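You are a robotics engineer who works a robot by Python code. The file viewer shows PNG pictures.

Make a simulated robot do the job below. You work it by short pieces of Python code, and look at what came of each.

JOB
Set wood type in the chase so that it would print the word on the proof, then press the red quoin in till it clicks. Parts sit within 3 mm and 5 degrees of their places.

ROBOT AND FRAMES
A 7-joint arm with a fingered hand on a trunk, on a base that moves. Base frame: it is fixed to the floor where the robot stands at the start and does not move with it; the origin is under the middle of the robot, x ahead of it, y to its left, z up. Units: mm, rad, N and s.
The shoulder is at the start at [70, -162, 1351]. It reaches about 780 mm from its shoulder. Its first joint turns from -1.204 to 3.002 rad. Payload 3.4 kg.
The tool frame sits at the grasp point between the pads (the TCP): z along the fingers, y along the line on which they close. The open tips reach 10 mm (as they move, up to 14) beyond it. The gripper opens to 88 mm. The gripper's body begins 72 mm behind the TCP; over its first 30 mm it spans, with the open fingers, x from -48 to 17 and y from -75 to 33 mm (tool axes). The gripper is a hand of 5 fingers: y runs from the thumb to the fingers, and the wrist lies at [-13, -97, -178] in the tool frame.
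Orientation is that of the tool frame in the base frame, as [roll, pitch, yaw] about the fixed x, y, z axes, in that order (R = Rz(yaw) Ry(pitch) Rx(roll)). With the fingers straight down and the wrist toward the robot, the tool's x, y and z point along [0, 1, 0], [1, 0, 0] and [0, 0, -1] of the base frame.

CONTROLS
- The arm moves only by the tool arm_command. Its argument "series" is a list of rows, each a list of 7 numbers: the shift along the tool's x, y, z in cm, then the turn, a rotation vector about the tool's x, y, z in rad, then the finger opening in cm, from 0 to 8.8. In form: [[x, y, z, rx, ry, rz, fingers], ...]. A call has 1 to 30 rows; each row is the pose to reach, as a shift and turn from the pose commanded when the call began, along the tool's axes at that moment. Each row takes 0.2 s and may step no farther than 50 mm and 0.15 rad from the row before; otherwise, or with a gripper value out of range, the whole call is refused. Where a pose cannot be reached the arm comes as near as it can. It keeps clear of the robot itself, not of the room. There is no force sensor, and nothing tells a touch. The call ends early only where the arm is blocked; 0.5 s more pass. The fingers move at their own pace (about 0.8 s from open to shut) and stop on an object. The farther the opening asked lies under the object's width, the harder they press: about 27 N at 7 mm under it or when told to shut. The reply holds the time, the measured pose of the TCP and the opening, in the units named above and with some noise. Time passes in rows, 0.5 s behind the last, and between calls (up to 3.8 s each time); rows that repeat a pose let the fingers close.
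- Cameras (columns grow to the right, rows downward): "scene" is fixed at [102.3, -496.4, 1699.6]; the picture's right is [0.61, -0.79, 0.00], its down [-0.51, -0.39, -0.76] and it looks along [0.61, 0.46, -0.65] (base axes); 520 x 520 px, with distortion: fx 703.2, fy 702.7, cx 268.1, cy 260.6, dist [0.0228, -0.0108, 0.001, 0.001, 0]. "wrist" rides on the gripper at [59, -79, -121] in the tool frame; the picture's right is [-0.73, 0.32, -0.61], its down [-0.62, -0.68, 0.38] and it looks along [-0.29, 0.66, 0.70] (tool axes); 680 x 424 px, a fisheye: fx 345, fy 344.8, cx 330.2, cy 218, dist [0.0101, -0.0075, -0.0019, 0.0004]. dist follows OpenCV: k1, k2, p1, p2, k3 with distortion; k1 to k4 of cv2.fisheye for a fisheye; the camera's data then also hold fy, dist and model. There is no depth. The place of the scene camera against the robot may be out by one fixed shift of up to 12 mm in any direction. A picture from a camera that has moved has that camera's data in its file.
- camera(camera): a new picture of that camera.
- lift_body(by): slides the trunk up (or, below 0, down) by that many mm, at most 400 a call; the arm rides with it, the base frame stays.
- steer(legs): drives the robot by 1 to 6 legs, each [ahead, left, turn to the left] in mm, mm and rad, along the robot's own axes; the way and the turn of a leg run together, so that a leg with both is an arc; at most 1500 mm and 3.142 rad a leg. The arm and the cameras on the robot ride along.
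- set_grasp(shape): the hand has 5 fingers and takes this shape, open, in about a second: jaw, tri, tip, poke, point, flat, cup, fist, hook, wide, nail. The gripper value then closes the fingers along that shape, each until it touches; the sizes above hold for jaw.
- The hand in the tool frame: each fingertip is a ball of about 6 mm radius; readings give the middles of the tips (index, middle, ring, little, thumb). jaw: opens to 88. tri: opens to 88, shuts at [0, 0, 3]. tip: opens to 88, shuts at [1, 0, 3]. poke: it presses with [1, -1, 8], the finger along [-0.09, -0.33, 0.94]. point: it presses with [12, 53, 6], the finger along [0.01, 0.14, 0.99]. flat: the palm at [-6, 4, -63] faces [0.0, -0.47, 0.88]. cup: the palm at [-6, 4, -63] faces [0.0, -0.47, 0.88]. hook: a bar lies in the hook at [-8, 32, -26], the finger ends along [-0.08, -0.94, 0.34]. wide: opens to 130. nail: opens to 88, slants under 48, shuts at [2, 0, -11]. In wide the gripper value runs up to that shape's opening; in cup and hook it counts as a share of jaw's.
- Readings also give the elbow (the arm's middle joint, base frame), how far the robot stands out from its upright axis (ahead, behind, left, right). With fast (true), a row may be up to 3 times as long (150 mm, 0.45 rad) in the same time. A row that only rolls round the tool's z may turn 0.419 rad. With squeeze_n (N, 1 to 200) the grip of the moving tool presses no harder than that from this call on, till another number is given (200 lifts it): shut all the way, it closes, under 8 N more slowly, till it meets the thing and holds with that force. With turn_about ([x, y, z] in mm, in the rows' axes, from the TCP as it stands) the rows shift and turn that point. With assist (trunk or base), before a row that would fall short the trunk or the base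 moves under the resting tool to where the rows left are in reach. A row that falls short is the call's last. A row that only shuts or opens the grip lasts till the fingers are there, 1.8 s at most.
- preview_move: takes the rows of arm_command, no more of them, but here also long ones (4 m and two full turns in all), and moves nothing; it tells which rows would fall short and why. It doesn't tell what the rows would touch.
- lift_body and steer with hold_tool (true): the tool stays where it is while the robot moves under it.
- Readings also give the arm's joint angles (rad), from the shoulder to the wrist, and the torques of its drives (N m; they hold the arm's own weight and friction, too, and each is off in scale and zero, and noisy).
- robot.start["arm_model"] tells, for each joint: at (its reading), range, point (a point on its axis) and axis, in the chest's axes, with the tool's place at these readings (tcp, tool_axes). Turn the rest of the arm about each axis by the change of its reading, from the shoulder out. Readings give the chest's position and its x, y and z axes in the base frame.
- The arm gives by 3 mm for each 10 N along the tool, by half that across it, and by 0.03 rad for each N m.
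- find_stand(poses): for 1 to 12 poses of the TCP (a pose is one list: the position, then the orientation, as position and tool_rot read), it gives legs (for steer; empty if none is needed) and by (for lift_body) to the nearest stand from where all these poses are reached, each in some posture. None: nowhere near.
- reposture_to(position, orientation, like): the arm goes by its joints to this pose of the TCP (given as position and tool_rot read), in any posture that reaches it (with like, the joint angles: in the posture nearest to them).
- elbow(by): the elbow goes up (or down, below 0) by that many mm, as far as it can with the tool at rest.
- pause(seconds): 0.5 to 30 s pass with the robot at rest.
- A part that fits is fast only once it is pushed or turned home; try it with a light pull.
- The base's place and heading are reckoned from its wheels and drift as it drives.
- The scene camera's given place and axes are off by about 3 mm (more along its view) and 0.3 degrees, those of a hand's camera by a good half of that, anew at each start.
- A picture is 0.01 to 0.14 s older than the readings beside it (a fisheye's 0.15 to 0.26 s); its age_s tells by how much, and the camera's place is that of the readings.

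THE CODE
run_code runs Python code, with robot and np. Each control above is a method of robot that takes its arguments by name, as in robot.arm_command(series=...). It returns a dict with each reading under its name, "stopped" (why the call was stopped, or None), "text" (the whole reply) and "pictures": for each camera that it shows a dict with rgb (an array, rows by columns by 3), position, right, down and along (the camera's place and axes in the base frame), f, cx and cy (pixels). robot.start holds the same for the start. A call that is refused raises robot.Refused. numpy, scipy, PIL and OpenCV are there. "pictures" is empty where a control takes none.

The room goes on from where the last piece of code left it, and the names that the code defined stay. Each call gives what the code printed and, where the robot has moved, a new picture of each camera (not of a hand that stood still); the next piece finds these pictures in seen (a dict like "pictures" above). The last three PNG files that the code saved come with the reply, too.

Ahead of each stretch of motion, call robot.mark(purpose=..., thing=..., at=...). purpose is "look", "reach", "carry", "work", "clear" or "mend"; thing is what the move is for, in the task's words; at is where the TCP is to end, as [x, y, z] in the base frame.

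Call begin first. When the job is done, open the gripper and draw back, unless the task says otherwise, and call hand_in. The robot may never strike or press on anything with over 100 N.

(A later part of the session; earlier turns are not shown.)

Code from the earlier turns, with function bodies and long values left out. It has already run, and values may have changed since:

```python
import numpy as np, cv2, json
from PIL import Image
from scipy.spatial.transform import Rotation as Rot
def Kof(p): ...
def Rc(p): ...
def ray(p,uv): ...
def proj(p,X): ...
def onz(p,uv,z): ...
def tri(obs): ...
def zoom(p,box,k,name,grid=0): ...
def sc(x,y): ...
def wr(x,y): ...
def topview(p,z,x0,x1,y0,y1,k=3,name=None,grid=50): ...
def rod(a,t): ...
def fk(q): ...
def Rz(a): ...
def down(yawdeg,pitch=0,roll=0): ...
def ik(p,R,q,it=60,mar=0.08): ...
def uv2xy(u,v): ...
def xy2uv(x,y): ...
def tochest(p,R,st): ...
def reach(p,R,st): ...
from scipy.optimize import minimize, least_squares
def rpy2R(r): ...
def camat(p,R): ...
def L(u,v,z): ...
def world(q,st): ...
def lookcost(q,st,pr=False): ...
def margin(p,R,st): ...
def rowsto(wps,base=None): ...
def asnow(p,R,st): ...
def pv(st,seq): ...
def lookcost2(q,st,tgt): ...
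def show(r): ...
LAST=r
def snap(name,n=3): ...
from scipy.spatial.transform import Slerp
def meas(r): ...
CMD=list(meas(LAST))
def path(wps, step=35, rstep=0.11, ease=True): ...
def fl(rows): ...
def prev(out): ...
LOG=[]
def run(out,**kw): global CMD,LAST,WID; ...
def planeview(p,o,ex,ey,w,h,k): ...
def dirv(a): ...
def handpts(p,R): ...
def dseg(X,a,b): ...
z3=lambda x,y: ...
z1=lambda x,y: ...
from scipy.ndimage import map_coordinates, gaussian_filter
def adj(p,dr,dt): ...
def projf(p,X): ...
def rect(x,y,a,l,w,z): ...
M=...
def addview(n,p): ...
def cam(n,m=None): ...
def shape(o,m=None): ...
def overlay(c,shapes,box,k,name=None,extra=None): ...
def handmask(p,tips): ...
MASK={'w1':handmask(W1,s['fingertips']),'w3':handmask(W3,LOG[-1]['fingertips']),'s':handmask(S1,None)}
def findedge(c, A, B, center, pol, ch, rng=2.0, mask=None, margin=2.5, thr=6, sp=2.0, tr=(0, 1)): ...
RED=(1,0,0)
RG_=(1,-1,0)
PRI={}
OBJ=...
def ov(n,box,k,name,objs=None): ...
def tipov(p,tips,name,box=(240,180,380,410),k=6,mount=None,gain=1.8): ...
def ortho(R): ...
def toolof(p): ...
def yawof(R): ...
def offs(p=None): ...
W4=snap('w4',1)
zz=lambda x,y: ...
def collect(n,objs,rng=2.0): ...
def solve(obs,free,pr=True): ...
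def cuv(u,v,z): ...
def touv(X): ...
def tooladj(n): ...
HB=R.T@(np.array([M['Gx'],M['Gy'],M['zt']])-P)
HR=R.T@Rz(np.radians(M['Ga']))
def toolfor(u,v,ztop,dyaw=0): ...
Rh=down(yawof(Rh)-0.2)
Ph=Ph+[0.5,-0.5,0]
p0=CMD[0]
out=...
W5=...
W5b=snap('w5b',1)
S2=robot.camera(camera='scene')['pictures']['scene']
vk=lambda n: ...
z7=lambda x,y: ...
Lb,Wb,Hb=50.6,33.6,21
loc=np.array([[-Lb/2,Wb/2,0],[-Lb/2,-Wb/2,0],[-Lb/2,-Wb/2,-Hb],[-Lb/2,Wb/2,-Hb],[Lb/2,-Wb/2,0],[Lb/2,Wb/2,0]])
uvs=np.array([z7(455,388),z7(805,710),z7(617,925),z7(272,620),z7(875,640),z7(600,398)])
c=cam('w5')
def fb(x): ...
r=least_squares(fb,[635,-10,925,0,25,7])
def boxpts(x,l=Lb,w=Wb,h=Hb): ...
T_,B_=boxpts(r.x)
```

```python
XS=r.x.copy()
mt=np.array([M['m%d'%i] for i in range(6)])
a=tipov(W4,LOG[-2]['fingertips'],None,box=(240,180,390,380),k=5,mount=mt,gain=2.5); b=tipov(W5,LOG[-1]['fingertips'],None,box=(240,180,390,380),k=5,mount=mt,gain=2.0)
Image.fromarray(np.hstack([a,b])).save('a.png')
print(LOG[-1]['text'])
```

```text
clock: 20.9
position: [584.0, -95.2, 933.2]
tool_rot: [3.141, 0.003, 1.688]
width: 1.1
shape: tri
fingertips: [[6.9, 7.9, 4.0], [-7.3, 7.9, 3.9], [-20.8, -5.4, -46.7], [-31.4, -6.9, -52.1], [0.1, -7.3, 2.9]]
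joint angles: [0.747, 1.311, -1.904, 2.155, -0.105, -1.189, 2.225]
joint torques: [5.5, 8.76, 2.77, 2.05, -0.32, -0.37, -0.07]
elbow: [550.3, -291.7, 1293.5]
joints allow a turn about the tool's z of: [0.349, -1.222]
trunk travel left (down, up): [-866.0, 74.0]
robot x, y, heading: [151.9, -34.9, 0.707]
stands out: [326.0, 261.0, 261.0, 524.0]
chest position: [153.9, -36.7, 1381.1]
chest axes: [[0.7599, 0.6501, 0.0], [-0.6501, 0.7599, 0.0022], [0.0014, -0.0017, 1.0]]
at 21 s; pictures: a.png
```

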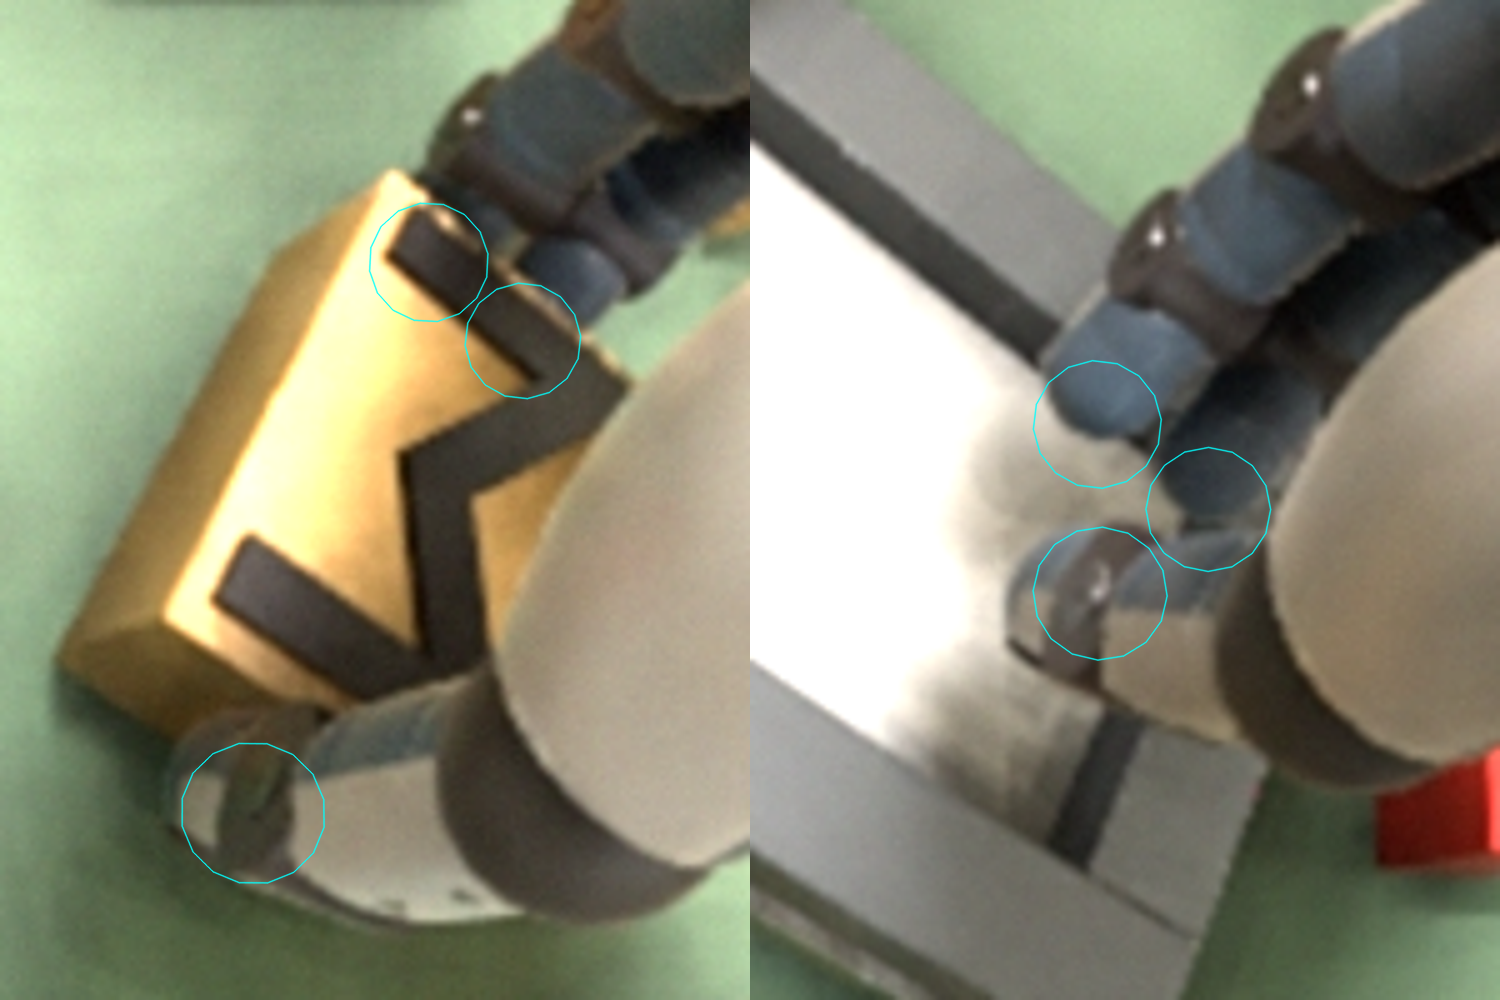

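```python
Rb=Rot.from_euler('xyz',XS[3:],degrees=True).as_matrix()
tipc=XS[:3]+Rb@[3.5,0,-12]
Rg=down(XS[5]+90,0,14); G=tipc-Rg@[0,-0.3,3.3]
print(touv(tipc).round(1),G.round(1))
pre=G-Rg@[0,0,45]
out=path([(CMD[0]+[8,15,30],down(25),20),(pre+[-8,-15,10],down(80,0,10),52),(pre,Rg,52)],step=25,rstep=0.125)
print(prev(out),[x[0].round(1).tolist() for x in out])
Rp=down(96.8,0,-20.5)
print(prev([(out[5][0],out[5][1],52),(pre,Rg,52),(G,Rg,52),(G+[0,0,40],Rg,52),(cuv(0,-85,945),Rp,52),(cuv(0,-85,913),Rp,52)]))
if prev(out).startswith('every'):
    robot.mark(purpose='mend',thing='type Σ',at=G.round().tolist())
    run(out); print(LAST['fingertips']); W6=snap('w6',1); print(offs(W6))
    addview('w6',W6); MASK['w6']=handmask(W6,LAST['fingertips'])
    overlay(cam('w6'),[T_,B_]+[shape(o) for o in ('Z','Zb','N','M','Ci','Co','Cf')],(0,60,440,424),3,'a.png')
```

```text
[ 56.9  -8.9 911.1] [634.6 -10.9 914.3]
every row is in reach [[586.5, -92.3, 939.8], [589.3, -86.7, 953.9], [592.6, -80.9, 962.2], [596.8, -74.7, 963.7], [601.9, -68.1, 964.9], [607.7, -61.2, 965.9], [613.9, -54.2, 966.7], [620.2, -47.0, 967.2], [626.3, -39.9, 967.6], [631.9, -32.9, 967.9], [636.7, -26.1, 968.0], [640.6, -19.5, 966.2], [643.9, -13.1, 960.9], [645.5, -9.9, 958.0]]
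every row is in reach
stopped None | pos [645.3  -8.  957.3] err [-0.2  1.9 -0.7] roterr [ 0.21 -0.11  0.25] width 49.9 q [0.634, 1.178, -1.201, 1.417, 2.128, -0.815, -1.161] chest z 1381.0 t 25.7
[[7.2, 31.1, 2.7], [-6.3, 32.3, 3.1], [-20.8, -5.4, -46.7], [-31.4, -6.9, -52.1], [-0.2, -31.7, 1.7]]
(array([-0.85979624,  3.36523559,  0.80219471]), array([ 0.13140582, -0.13193545,  0.194868  ]))
at 26 s; pictures: scene, wrist, a.png
```

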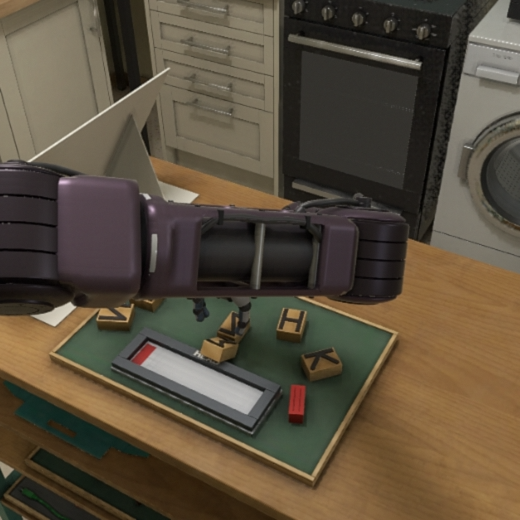

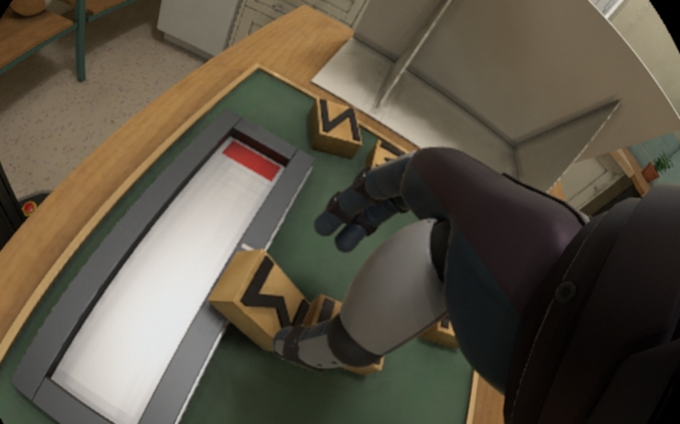

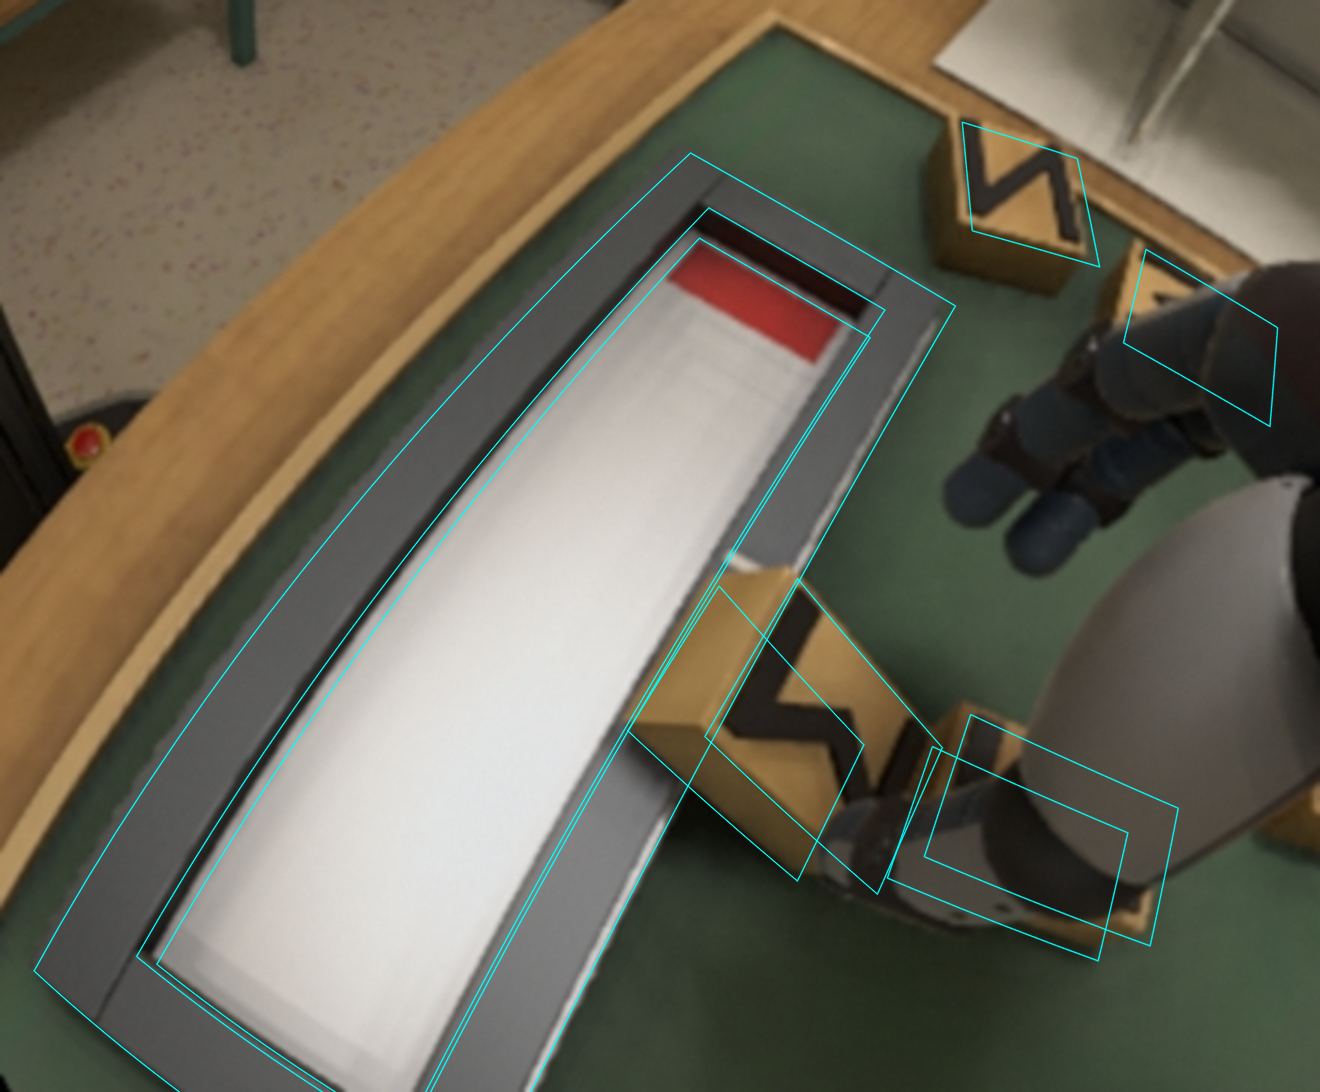

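```python
W6b=snap('w6b',1); print(W6b['position']-W6['position'],cv2.phaseCorrelate(W6b['rgb'][60:400,20:300,0].astype(np.float32),W6['rgb'][60:400,20:300,0].astype(np.float32)))
cv2.fillPoly(MASK['w6'],[np.array([(205,300),(238,240),(270,246),(320,305),(290,365)])],1)
OBJ['w6']=['N','Nb','Ci','Co','Cf','T']
def loose(n,r=0.6,t=3):
    for i in range(6): PRI[n+'_%d'%i]=(0,r if i<3 else t)
loose('w6')
z3b=lambda x,y:(x/3-.5,y/3-.5+60)
ptsm=[(shape('Ci')[3],z3b(697,203)),(shape('Ci')[0],z3b(872,303)),(shape('Co')[3],z3b(680,150)),(shape('Co')[2],z3b(37,968)),(shape('Ci')[2],z3b(135,955)),(shape('N')[0],z3b(1088,260)),(shape('T')[3],z3b(778,25))]
def initview(n,ptsm):
    def f(x):
        m=dict(M); m.update(zip(vk(n),x)); return np.r_[(projf(cam(n,m),np.array([a for a,b in ptsm]))-np.array([b for a,b in ptsm])).ravel(),x[:3]/0.6,x[3:]/3]
    r=least_squares(f,np.zeros(6),loss='soft_l1'); M.update(zip(vk(n),map(float,r.x))); print(r.x.round(2),r.fun.round(1))
initview('w6',ptsm)
for it,rg in enumerate((3,2,1.5)):
    obs=collect('w6',OBJ['w6'],rg); solve(obs,vk('w6'),it==2)
overlay(cam('w6'),[T_,B_]+[shape(o) for o in ('Z','Zb','N','M','Ci','Co','Cf','T')],(0,60,440,424),3,'a.png',np.vstack([o[4] for o in obs]))
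def offadj(n):
    P,R=tooladj(n); return P-CMD[0],Rot.from_matrix(R@CMD[1].T).as_rotvec()
a,b=offadj('w6'); print(a.round(2),np.degrees(b).round(2))
```

```text
[0. 0. 0.] ((0.0014958248060281676, -0.008113660292821123), 1.017932954835303)
[-0.41  0.21  0.43  1.69 -0.03 -1.24] [ 0.3  0.5  0.6  0.4 -0.2 -0.1 -0.7  0.3  0.3 -0.6  0.1 -0.1 -0.4 -0.3
 -0.7  0.4  0.7  0.6 -0.  -0.4]
cost 34.2 w6_0 -0.24±0.05; w6_1 0.09±0.08; w6_2 0.64±0.04; w6_3 2.06±0.38; w6_4 2.04±0.26; w6_5 -0.07±0.13
[2.24 2.4  0.38] [ 0.02  0.15 -0.43]
at 26 s; pictures: a.png
```

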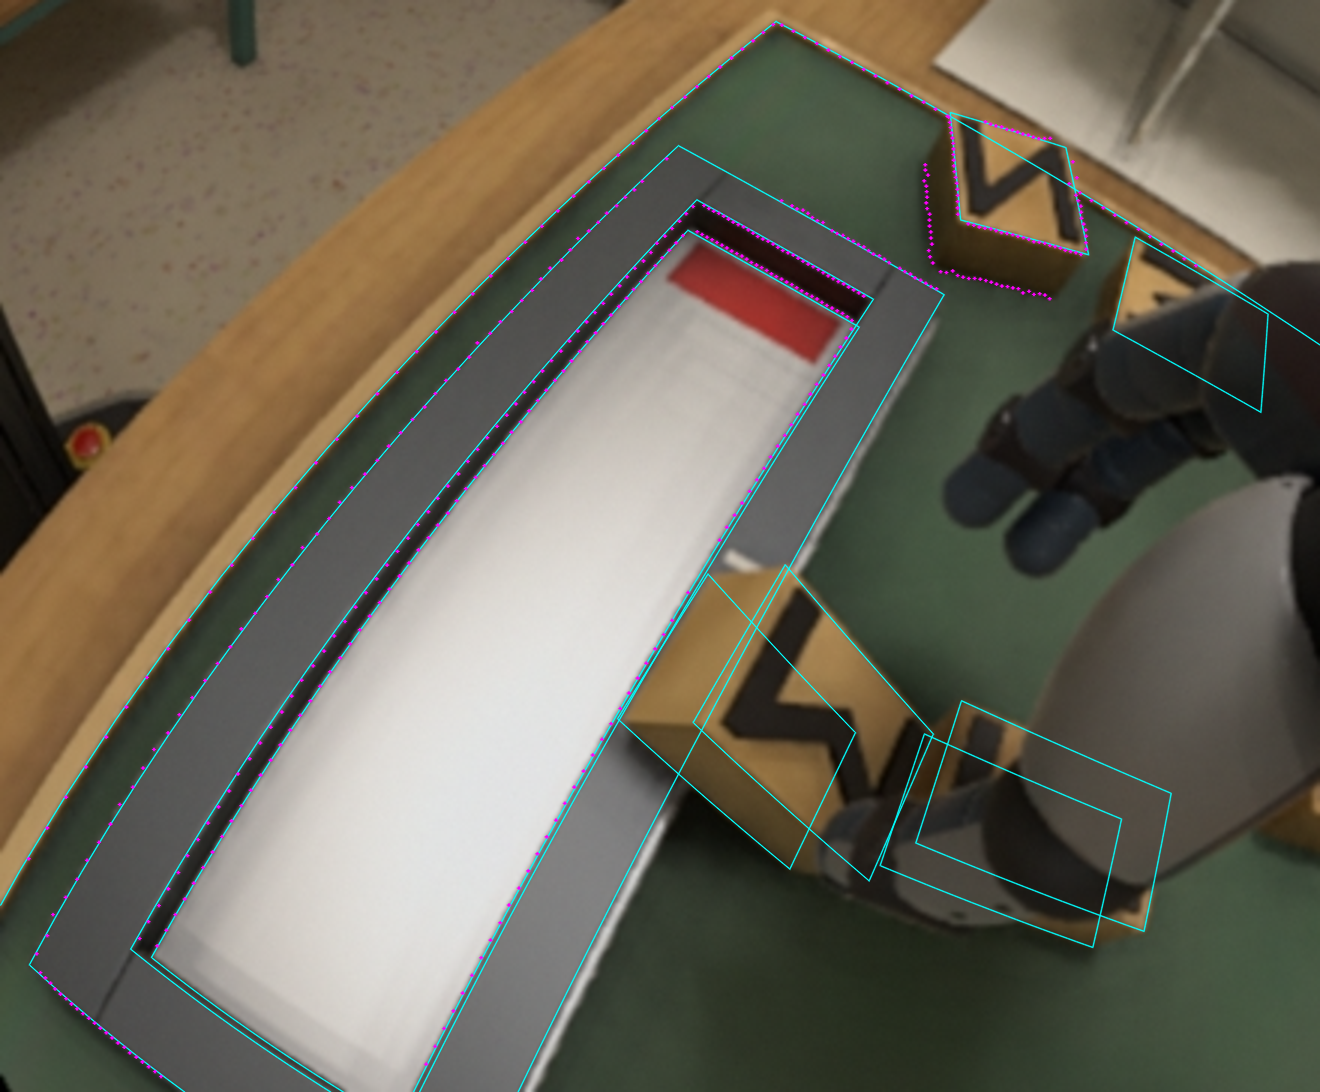

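```python
G=tipc+[0.7,-0.7,0]-Rg@[0.5,1.5,3.3]-a
out=path([(G-Rg@[0,0,22],Rg,52),(G,Rg,52)],step=20); out+=[(G,Rg,52),(G,Rg,0)]
print(prev(out),[x[0].round(1).tolist() for x in out])
run(out,squeeze_n=7); print(LAST['fingertips'],LAST['joint torques']); W7=snap('w7',1); print(offs(W7))
tipov(W7,LAST['fingertips'],'a.png',box=(210,170,420,390),k=5,mount=mt,gain=1.8);
```

```text
every row is in reach [[643.4, -12.3, 950.8], [639.4, -15.2, 936.3], [635.6, -15.7, 921.4], [633.8, -15.8, 913.8], [633.8, -15.8, 913.8], [633.8, -15.8, 913.8]]
stopped None | pos [632.3 -15.1 913.9] err [-1.5  0.7  0.1] roterr [ 0.11 -0.24  0.28] width 30.3 q [0.541, 1.105, -1.183, 1.316, 2.157, -0.773, -1.272] chest z 1381.0 t 28.6
[[8.3, 19.9, 2.8], [-7.4, 20.6, 3.1], [-21.3, -5.4, -50.1], [-30.2, -7.1, -55.5], [0.2, -22.7, 2.1]] [8.33, 10.82, 4.81, 0.91, 0.58, -0.14, -0.01]
(array([0.09653131, 2.52754489, 0.90934844]), array([-0.13775884, -0.20217105,  0.14041838]))
at 29 s; pictures: scene, wrist, a.png
```

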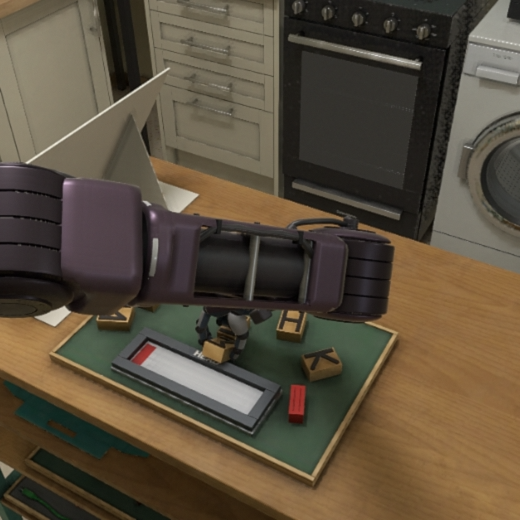

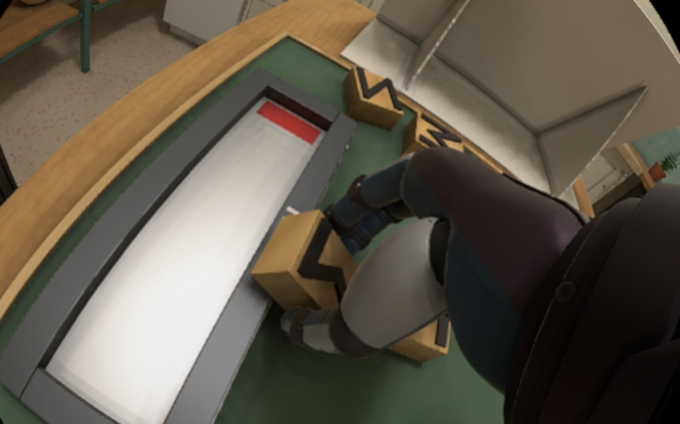

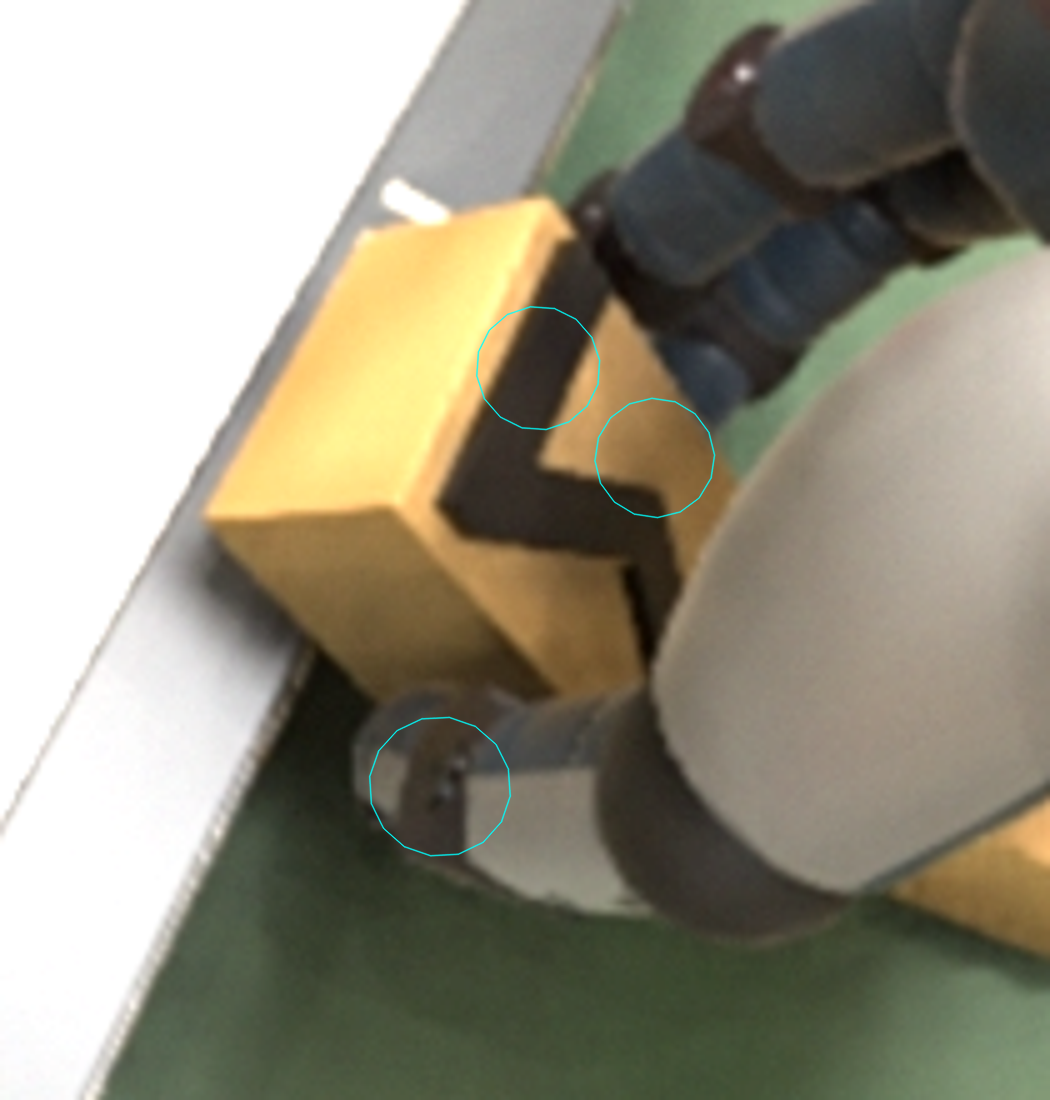

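```python
p0=CMD[0].copy(); ud=dirv(M['Ca'])
out=[(p0+[0,0,d]-ud*d*0.06,CMD[1],0) for d in (4,11,19,26,30)]
run(out); print(LAST['fingertips'],LAST['joint torques']); W8=snap('w8',1)
a_=tipov(W7,LOG[-2]['fingertips'],None,box=(230,190,380,370),k=5,mount=mt,gain=1.5); b_=tipov(W8,LAST['fingertips'],None,box=(230,190,380,370),k=5,mount=mt,gain=1.5)
Image.fromarray(np.hstack([a_,b_])).save('a.png')
```

```text
stopped None | pos [630.  -14.  944.3] err [-2.   2.   0.5] roterr [ 0.11 -0.24  0.28] width 30.1 q [0.567, 1.183, -1.182, 1.445, 2.121, -0.768, -1.175] chest z 1381.0 t 30.0
[[7.3, 21.3, 3.4], [-8.0, 20.7, 2.6], [-20.8, -3.3, -54.1], [-30.8, -4.1, -58.5], [0.2, -22.7, 2.1]] [8.3, 11.21, 5.29, 0.88, 0.64, -0.18, -0.03]
at 30 s; pictures: scene, wrist, a.png
```

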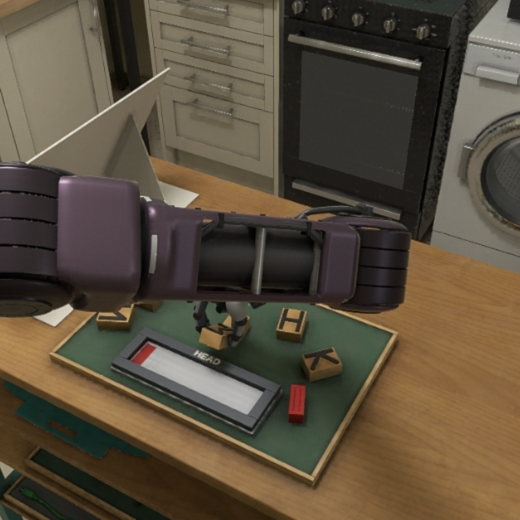

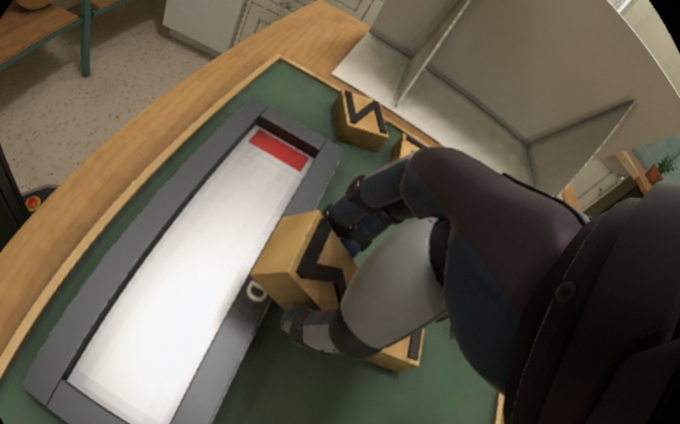

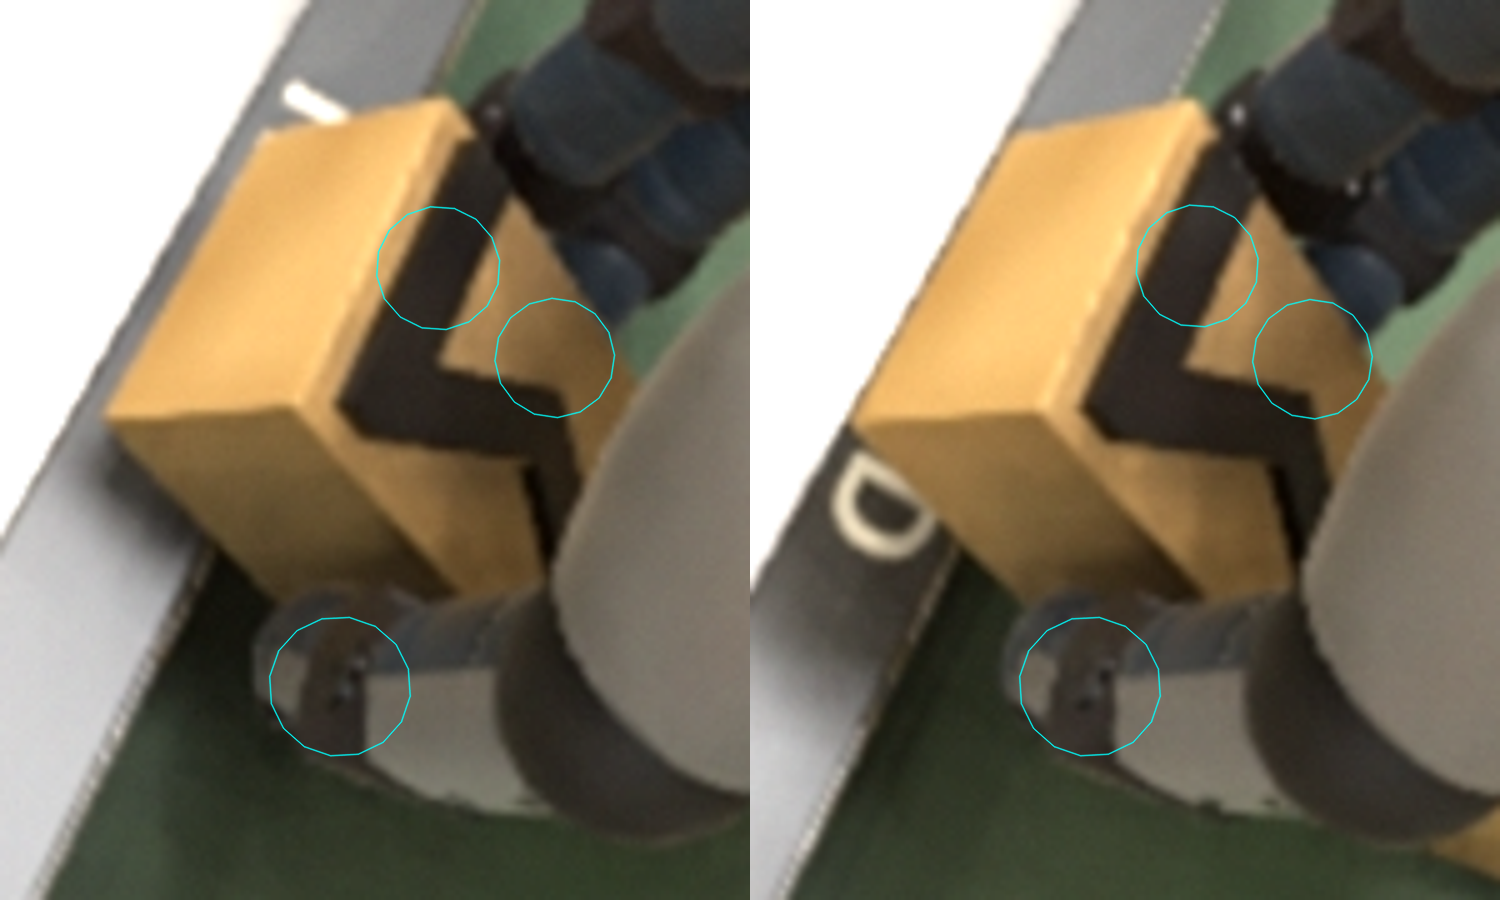

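```python
def toolcam(p):
    c=camat(np.zeros(3),np.eye(3)); c['rgb']=p['rgb']; m=[M['m%d'%i] for i in range(6)]; return adj(c,m[:3],m[3:])
# box corners: 0-3 top (head-left, head-right, foot-right, foot-left), 4-7 bottom
def corners(t,R,d): T=rect(0,0,0,d[0],d[1],0); return np.r_[T,T-[0,0,d[2]]]@R.T+t
def edge_auto(c,A,B,rng,mask,tr=(0,1),thr=5):
    X=(A+B)/2; v=X-c['position']; nrm=np.cross(B-A,v); nrm/=np.linalg.norm(nrm); ce=X+nrm*5
    best=None
    for ch in (RED,(0,0,1),RG_):
      for pol in (1,-1):
        t,U,N=findedge(c,A,B,ce,pol,ch,rng,mask,margin=1.5,thr=thr,tr=tr)
        if len(t)<3: continue
        img=c['rgb'].astype(float)@np.array(ch,float); a=U+N*1.0;b=U-N*1.0
        sc_=(pol*(map_coordinates(img,[a[:,1],a[:,0]],order=1)-map_coordinates(img,[b[:,1],b[:,0]],order=1))).sum()
        if best is None or sc_>best[0]: best=(sc_,t,U,N,pol if ch!=RG_ else 0)
    return best
def fitbox(c,t0,R0,d,edges,mask,extra=None,rngs=(3,2,1.5),sig=(3,3),pr=True):
    x=np.zeros(6)
    def pose(x): return t0+x[:3],Rot.from_rotvec(np.radians(x[3:])).as_matrix()@R0
    for rg in rngs:
        Cn=corners(*pose(x),d); ob=[]
        for e in edges:
            b=edge_auto(c,Cn[e[0]],Cn[e[1]],rg,mask,tr=e[2] if len(e)>2 else (0,1))
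            if b: ob.append((e[0],e[1])+b[1:])
        def f(x):
            t,R=pose(x); Cn=corners(t,R,d); res=[x[:3]/sig[0],x[3:]/sig[1]]
            for i,j,tt,U,N,pol in ob:
                e=((projf(c,Cn[i]+tt[:,None]*(Cn[j]-Cn[i]))-U)*N).sum(1)-pol*M['bw']
                res.append(np.sign(e)*np.sqrt(2*0.4**2*(np.sqrt(1+(e/0.4)**2)-1))/0.3/np.sqrt(max(1,len(tt)/3)))
            if extra: res.append(extra(t,R,Cn))
            return np.concatenate(res)
        r=least_squares(f,x); x=r.x
    if pr: print('box cost',round(r.cost,1),'dx',x.round(2),'sd',np.sqrt(np.diag(np.linalg.inv(r.jac.T@r.jac))).round(2),[(o[0],o[1],len(o[2])) for o in ob])
    return (*pose(x),np.vstack([o[3] for o in ob]))
def boxshapes(Cn): return [Cn[:4],Cn[4:]]+[Cn[[i,i+4]] for i in range(4)]
addview('w7',W7); loose('w7')
for i in range(6): M['w7_%d'%i]=M['w6_%d'%i]
hm=np.zeros((424,680),np.uint8); cv2.fillPoly(hm,[np.array([(276,305),(336,305),(338,280),(356,255),(330,222),(322,208),(350,172),(420,140),(680,140),(680,424),(480,424),(420,350),(330,362),(280,345)])],1)
MASK['w7']=hm.copy(); cv2.fillPoly(MASK['w7'],[np.array([(246,275),(278,205),(322,205),(360,270),(290,320)])],1); OBJ['w7']=['N','Nb','Ci','Co','Cf','T']
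for it,rg in enumerate((4,2,1.5)):
    obs=collect('w7',OBJ['w7'],rg); solve(obs,vk('w7'),it==2)
DS=(50.7,33.6,21)
ed=[(2,3),(2,6),(6,7),(3,7),(2,1),(6,5),(3,0)]
def rest(t,R,Cn):
    e=[cuv(M['Wi']/2+M['t'],v,M['zc']) for v in (-25,8)]
    return np.r_[(Cn[[4,5],2]-M['zb'])/0.4,[((x-Cn[4])@R[:,2])/0.4 for x in e]]
t7,R7,U7=fitbox(cam('w7'),XS[:3]+[.7,.3,0],Rb,DS,ed,hm,rest)
P,R=tooladj('w7'); tH,RH=R.T@(t7-P),R.T@R7; print(tH.round(2))
t8,R8,U8=fitbox(toolcam(W8),tH,RH,DS,ed,hm,sig=(0.5,1))
a_=overlay(cam('w7'),boxshapes(corners(t7,R7,DS))+[shape(o) for o in('Ci','Co','Cf')],(230,190,380,370),5,None,U7); b_=overlay(toolcam(W8),boxshapes(corners(t8,R8,DS)),(230,190,380,370),5,None,U8)
Image.fromarray(np.hstack([a_,b_])).save('a.png')
HB,HR=t8,R8
print('tips in block frame',((np.array(LAST['fingertips'])[[0,1,4]]-HB)@HR).round(1)); a,b=offadj('w7') if False else (P-p0,0); print(a)
```

```text
cost 36.1 w7_0 -0.07±0.07; w7_1 -0.01±0.07; w7_2 0.07±0.08; w7_3 0.87±0.24; w7_4 2.17±0.33; w7_5 0.32±0.12
box cost 30.6 dx [ 0.52  0.06 -1.33 -4.03 -0.19  0.95] sd [0.06 0.21 0.22 0.25 0.28 0.35] [(2, 3, 31), (6, 7, 31), (3, 7, 15), (2, 1, 5), (3, 0, 29)]
[-1.41  3.2  -8.63]
box cost 26.2 dx [ 0.63 -1.29  0.18  1.41  1.48  0.61] sd [0.1  0.21 0.36 0.25 0.32 0.32] [(2, 3, 29), (6, 7, 30), (3, 7, 19), (2, 1, 4), (6, 5, 9), (3, 0, 13)]
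tips in block frame [[ -3.8  20.2 -12.6]
 [ 10.   19.7  -6. ]
 [  4.2 -23.6 -11.9]]
[ 2.14154457  1.55831433 -0.19063315]
at 30 s; pictures: a.png
```

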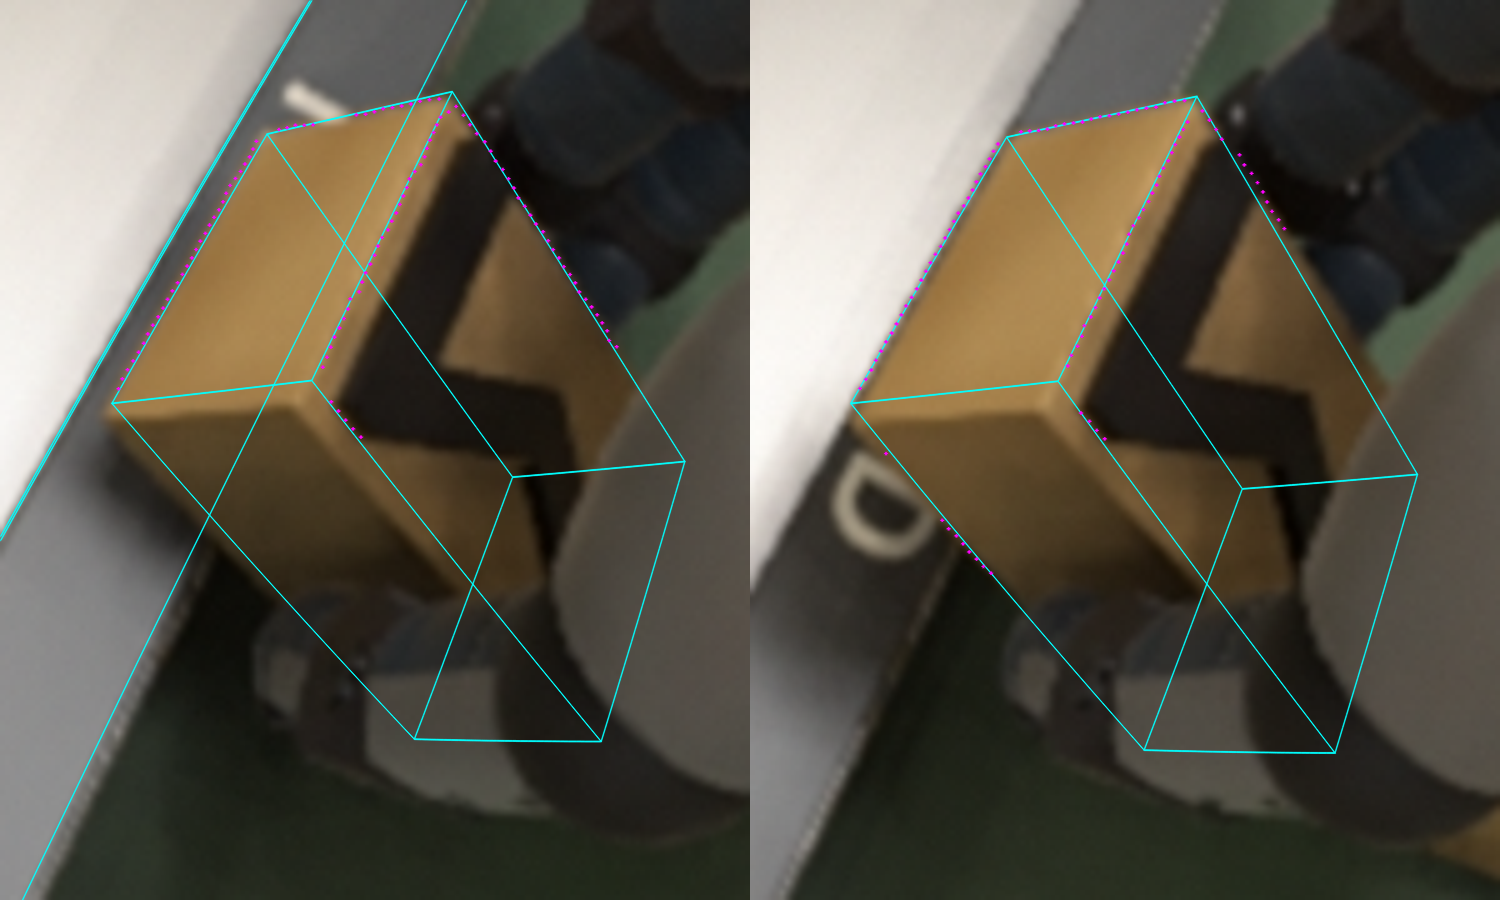

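```python
def initbox(c,t0,R0,d,cs,ls,extra=None,sig=(5,5)):
    def pose(x): return t0+x[:3],Rot.from_rotvec(np.radians(x[3:])).as_matrix()@R0
    def f(x):
        t,R=pose(x); Cn=corners(t,R,d); res=[x[:3]/sig[0],x[3:]/sig[1]]
        for i,uv in cs: res.append((projf(c,Cn[[i]])[0]-uv)/0.5)
        for i,j,uv in ls:
            n=np.cross(Cn[i]-c['position'],Cn[j]-c['position']); res.append([n@ray(c,uv)[0]/np.linalg.norm(n)*c['f']/0.5])
        if extra: res.append(extra(t,R,Cn))
        return np.concatenate(res)
    r=least_squares(f,np.zeros(6)); print('init',r.x.round(2),(r.fun[6:]*.5).round(1)); return pose(r.x)
z5=lambda x,y:np.array([230+x/5-.5,190+y/5-.5])
t7,R7=initbox(cam('w7'),XS[:3],Rb,DS,[(3,z5(443,97)),(2,z5(297,405)),(6,z5(104,415)),(7,z5(266,132))],[(2,1,z5(455,592)),(6,5,z5(275,597)),(3,0,z5(632,370))])
print(touv(corners(t7,R7,DS)).round(1),Rot.from_matrix(R7).as_euler('xyz',degrees=True).round(1))
t7,R7,U7=fitbox(cam('w7'),t7,R7,DS,ed,hm,None,rngs=(1.5,1.2))
print(touv(corners(t7,R7,DS)).round(1),Rot.from_matrix(R7).as_euler('xyz',degrees=True).round(1),rest(t7,R7,corners(t7,R7,DS))*.4)
P,R=tooladj('w7'); tH,RH=R.T@(t7-P),R.T@R7; print(tH.round(2))
t8,R8,U8=fitbox(toolcam(W8),tH,RH,DS,ed,hm,sig=(1,2),rngs=(2,1.5,1.2))
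a_=overlay(cam('w7'),boxshapes(corners(t7,R7,DS))+[shape(o) for o in('Ci','Co','Cf')],(230,190,380,370),5,None,U7); b_=overlay(toolcam(W8),boxshapes(corners(t8,R8,DS)),(230,190,380,370),5,None,U8)
Image.fromarray(np.hstack([a_,b_])).save('a.png')
HB,HR=t8,R8
print('tips in block frame',((np.array(LAST['fingertips'])[[0,1,4]]-HB)@HR).round(1))
```

```text
init [ 1.07 -0.5  -1.4  -0.33  0.15  1.18] [ 0.7  0.1 -0.4  0.  -0.3  0.1 -0.4  0.1  0.5  0.3 -0.3]
[[ 82.8   7.  907.2]
 [ 82.6 -26.6 907.1]
 [ 40.9 -26.4 936. ]
 [ 41.1   7.2 936. ]
 [ 70.8   7.1 889.9]
 [ 70.7 -26.5 889.9]
 [ 29.  -26.4 918.7]
 [ 29.1   7.2 918.8]] [ 0.1 34.7  6.5]
box cost 6.5 dx [ 0.22 -0.96  1.26 -0.47  0.07 -0.11] sd [0.05 0.25 0.37 0.26 0.28 0.2 ] [(2, 3, 34), (2, 6, 19), (6, 7, 32), (3, 7, 14), (2, 1, 19), (6, 5, 18), (3, 0, 26)]
[[ 82.9   5.9 908.3]
 [ 82.7 -27.7 908.5]
 [ 41.  -27.3 937.4]
 [ 41.3   6.3 937.2]
 [ 70.9   5.8 891. ]
 [ 70.7 -27.8 891.2]
 [ 29.  -27.3 920.2]
 [ 29.3   6.3 920. ]] [-0.5 34.8  6.1] [ 0.2780999   0.50776029 -1.78473508 -1.72603231]
[-1.03  1.39 -9.76]
box cost 21.5 dx [ 0.31 -0.31  0.21 -0.15  0.39 -0.19] sd [0.11 0.25 0.36 0.26 0.32 0.23] [(2, 3, 33), (2, 6, 17), (6, 7, 32), (3, 7, 18), (2, 1, 19), (6, 5, 12), (3, 0, 27)]
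tips in block frame [[ -2.5  20.4 -14.8]
 [ 11.5  19.5  -8.5]
 [  3.1 -23.7 -11.4]]
at 30 s; pictures: a.png
```

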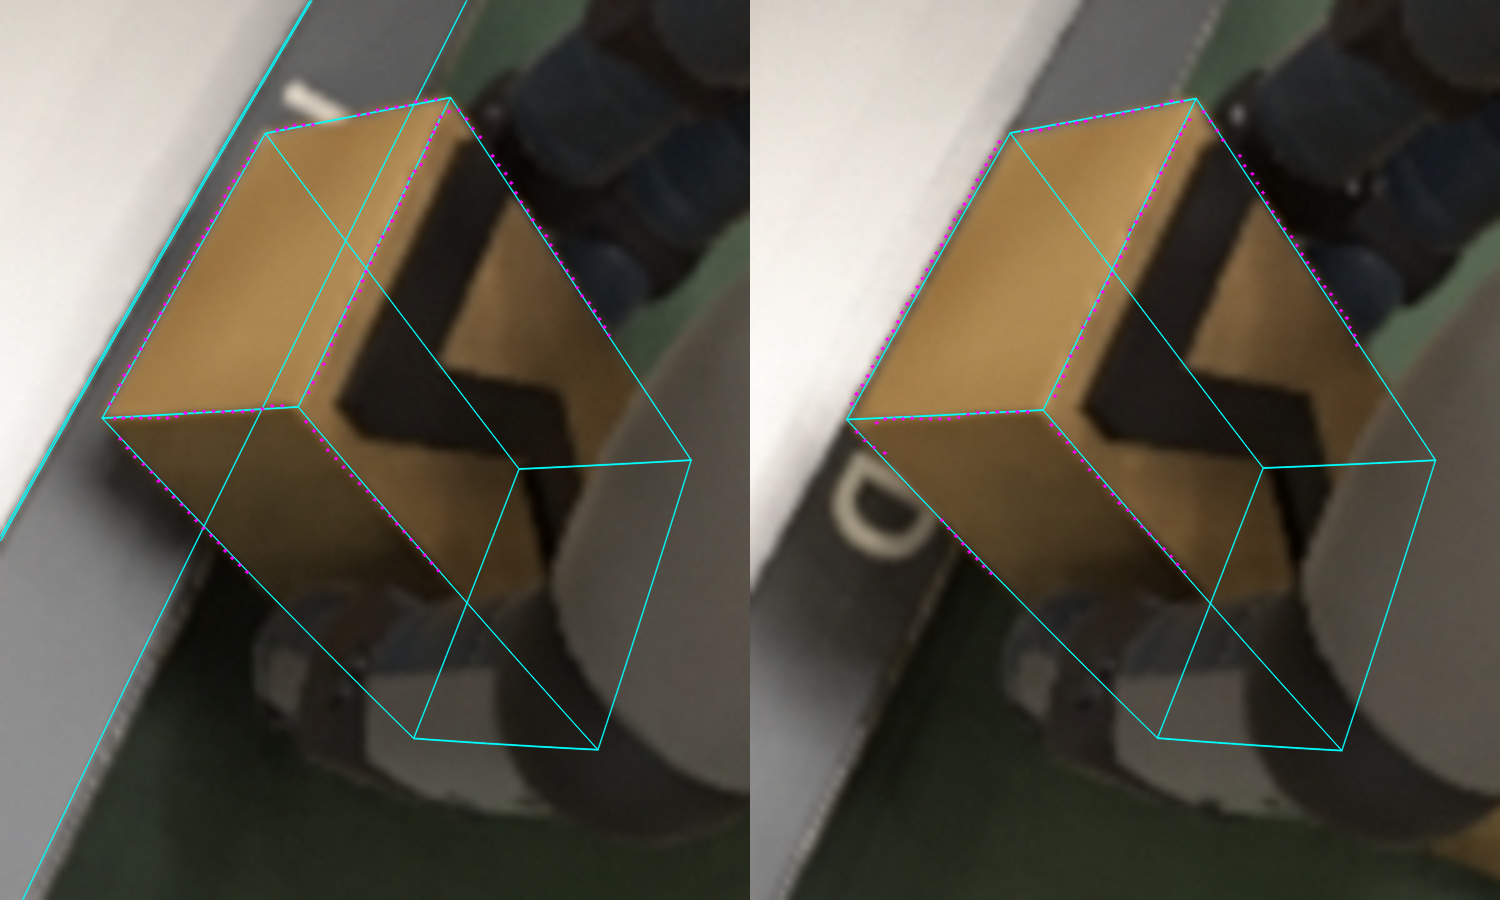

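```python
OFF=np.array([2.1,1.6,0.0])
Ph,Rh=toolfor(0,-68,M['zc']+6+21); Ph=Ph-OFF
print(Ph.round(1),np.degrees(Rot.from_matrix(down(yawof(Rh)).T@Rh).as_rotvec()).round(1),yawof(Rh))
p0=CMD[0]; Rm=Slerp([0,1],Rot.from_matrix([CMD[1],Rh]))(0.8).as_matrix()
out=path([(np.r_[(p0*0.2+Ph*0.8)[:2],Ph[2]+9],Rm,0),(Ph,Rh,0)],step=16,rstep=0.09)
print(prev(out),[x[0].round(1).tolist() for x in out],[round(corners(p+R@HB,R@HR,DS)[:,2].min()) for p,R,w in out])
if prev(out).startswith('every'):
    robot.mark(purpose='carry',thing='type Σ',at=(Ph-[0,0,17]).round().tolist())
    run(out); print(LAST['fingertips'],LAST['joint torques']); W9=snap('w9',1); print(offs(W9))
    addview('w9',W9); loose('w9')
    for i in range(6): M['w9_%d'%i]=M['w7_%d'%i]
    P,R=tooladj('w9')
    overlay(cam('w9'),boxshapes(corners(P+R@HB,R@HR,DS))+[shape(o) for o in('Ci','Co','Cf','T','Z','N','M')],(60,30,480,424),3,'a.png')
```

```text
[585.1 -79.  927.3] [ -0.5 -21.4   0.1] 96.02682644480296
every row is in reach [[628.6, -20.5, 943.8], [621.9, -29.5, 943.2], [615.2, -38.5, 942.2], [608.5, -47.5, 940.8], [601.9, -56.5, 938.9], [595.2, -65.5, 936.6], [588.5, -74.5, 931.2], [585.1, -79.0, 927.3]] [922, 922, 923, 923, 922, 922, 918, 915]
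stopped None | pos [585.8 -79.2 927.9] err [ 0.7 -0.2  0.6] roterr [-0.27  0.14  0.06] width 30.0 q [-0.578, 1.29, -0.363, 1.951, 0.302, -0.148, 0.031] chest z 1378.7 t 32.4
[[7.3, 21.3, 3.4], [-7.5, 19.9, 2.8], [-21.4, -4.0, -55.0], [-31.8, -4.2, -59.9], [-1.0, -22.2, 2.2]] [3.11, 10.5, 3.6, 2.2, 0.17, 0.47, -0.06]
(array([-0.22785917,  2.34912619,  1.40020244]), array([-0.282038  ,  0.07860218,  0.01093295]))
at 32 s; pictures: scene, wrist, a.png
```

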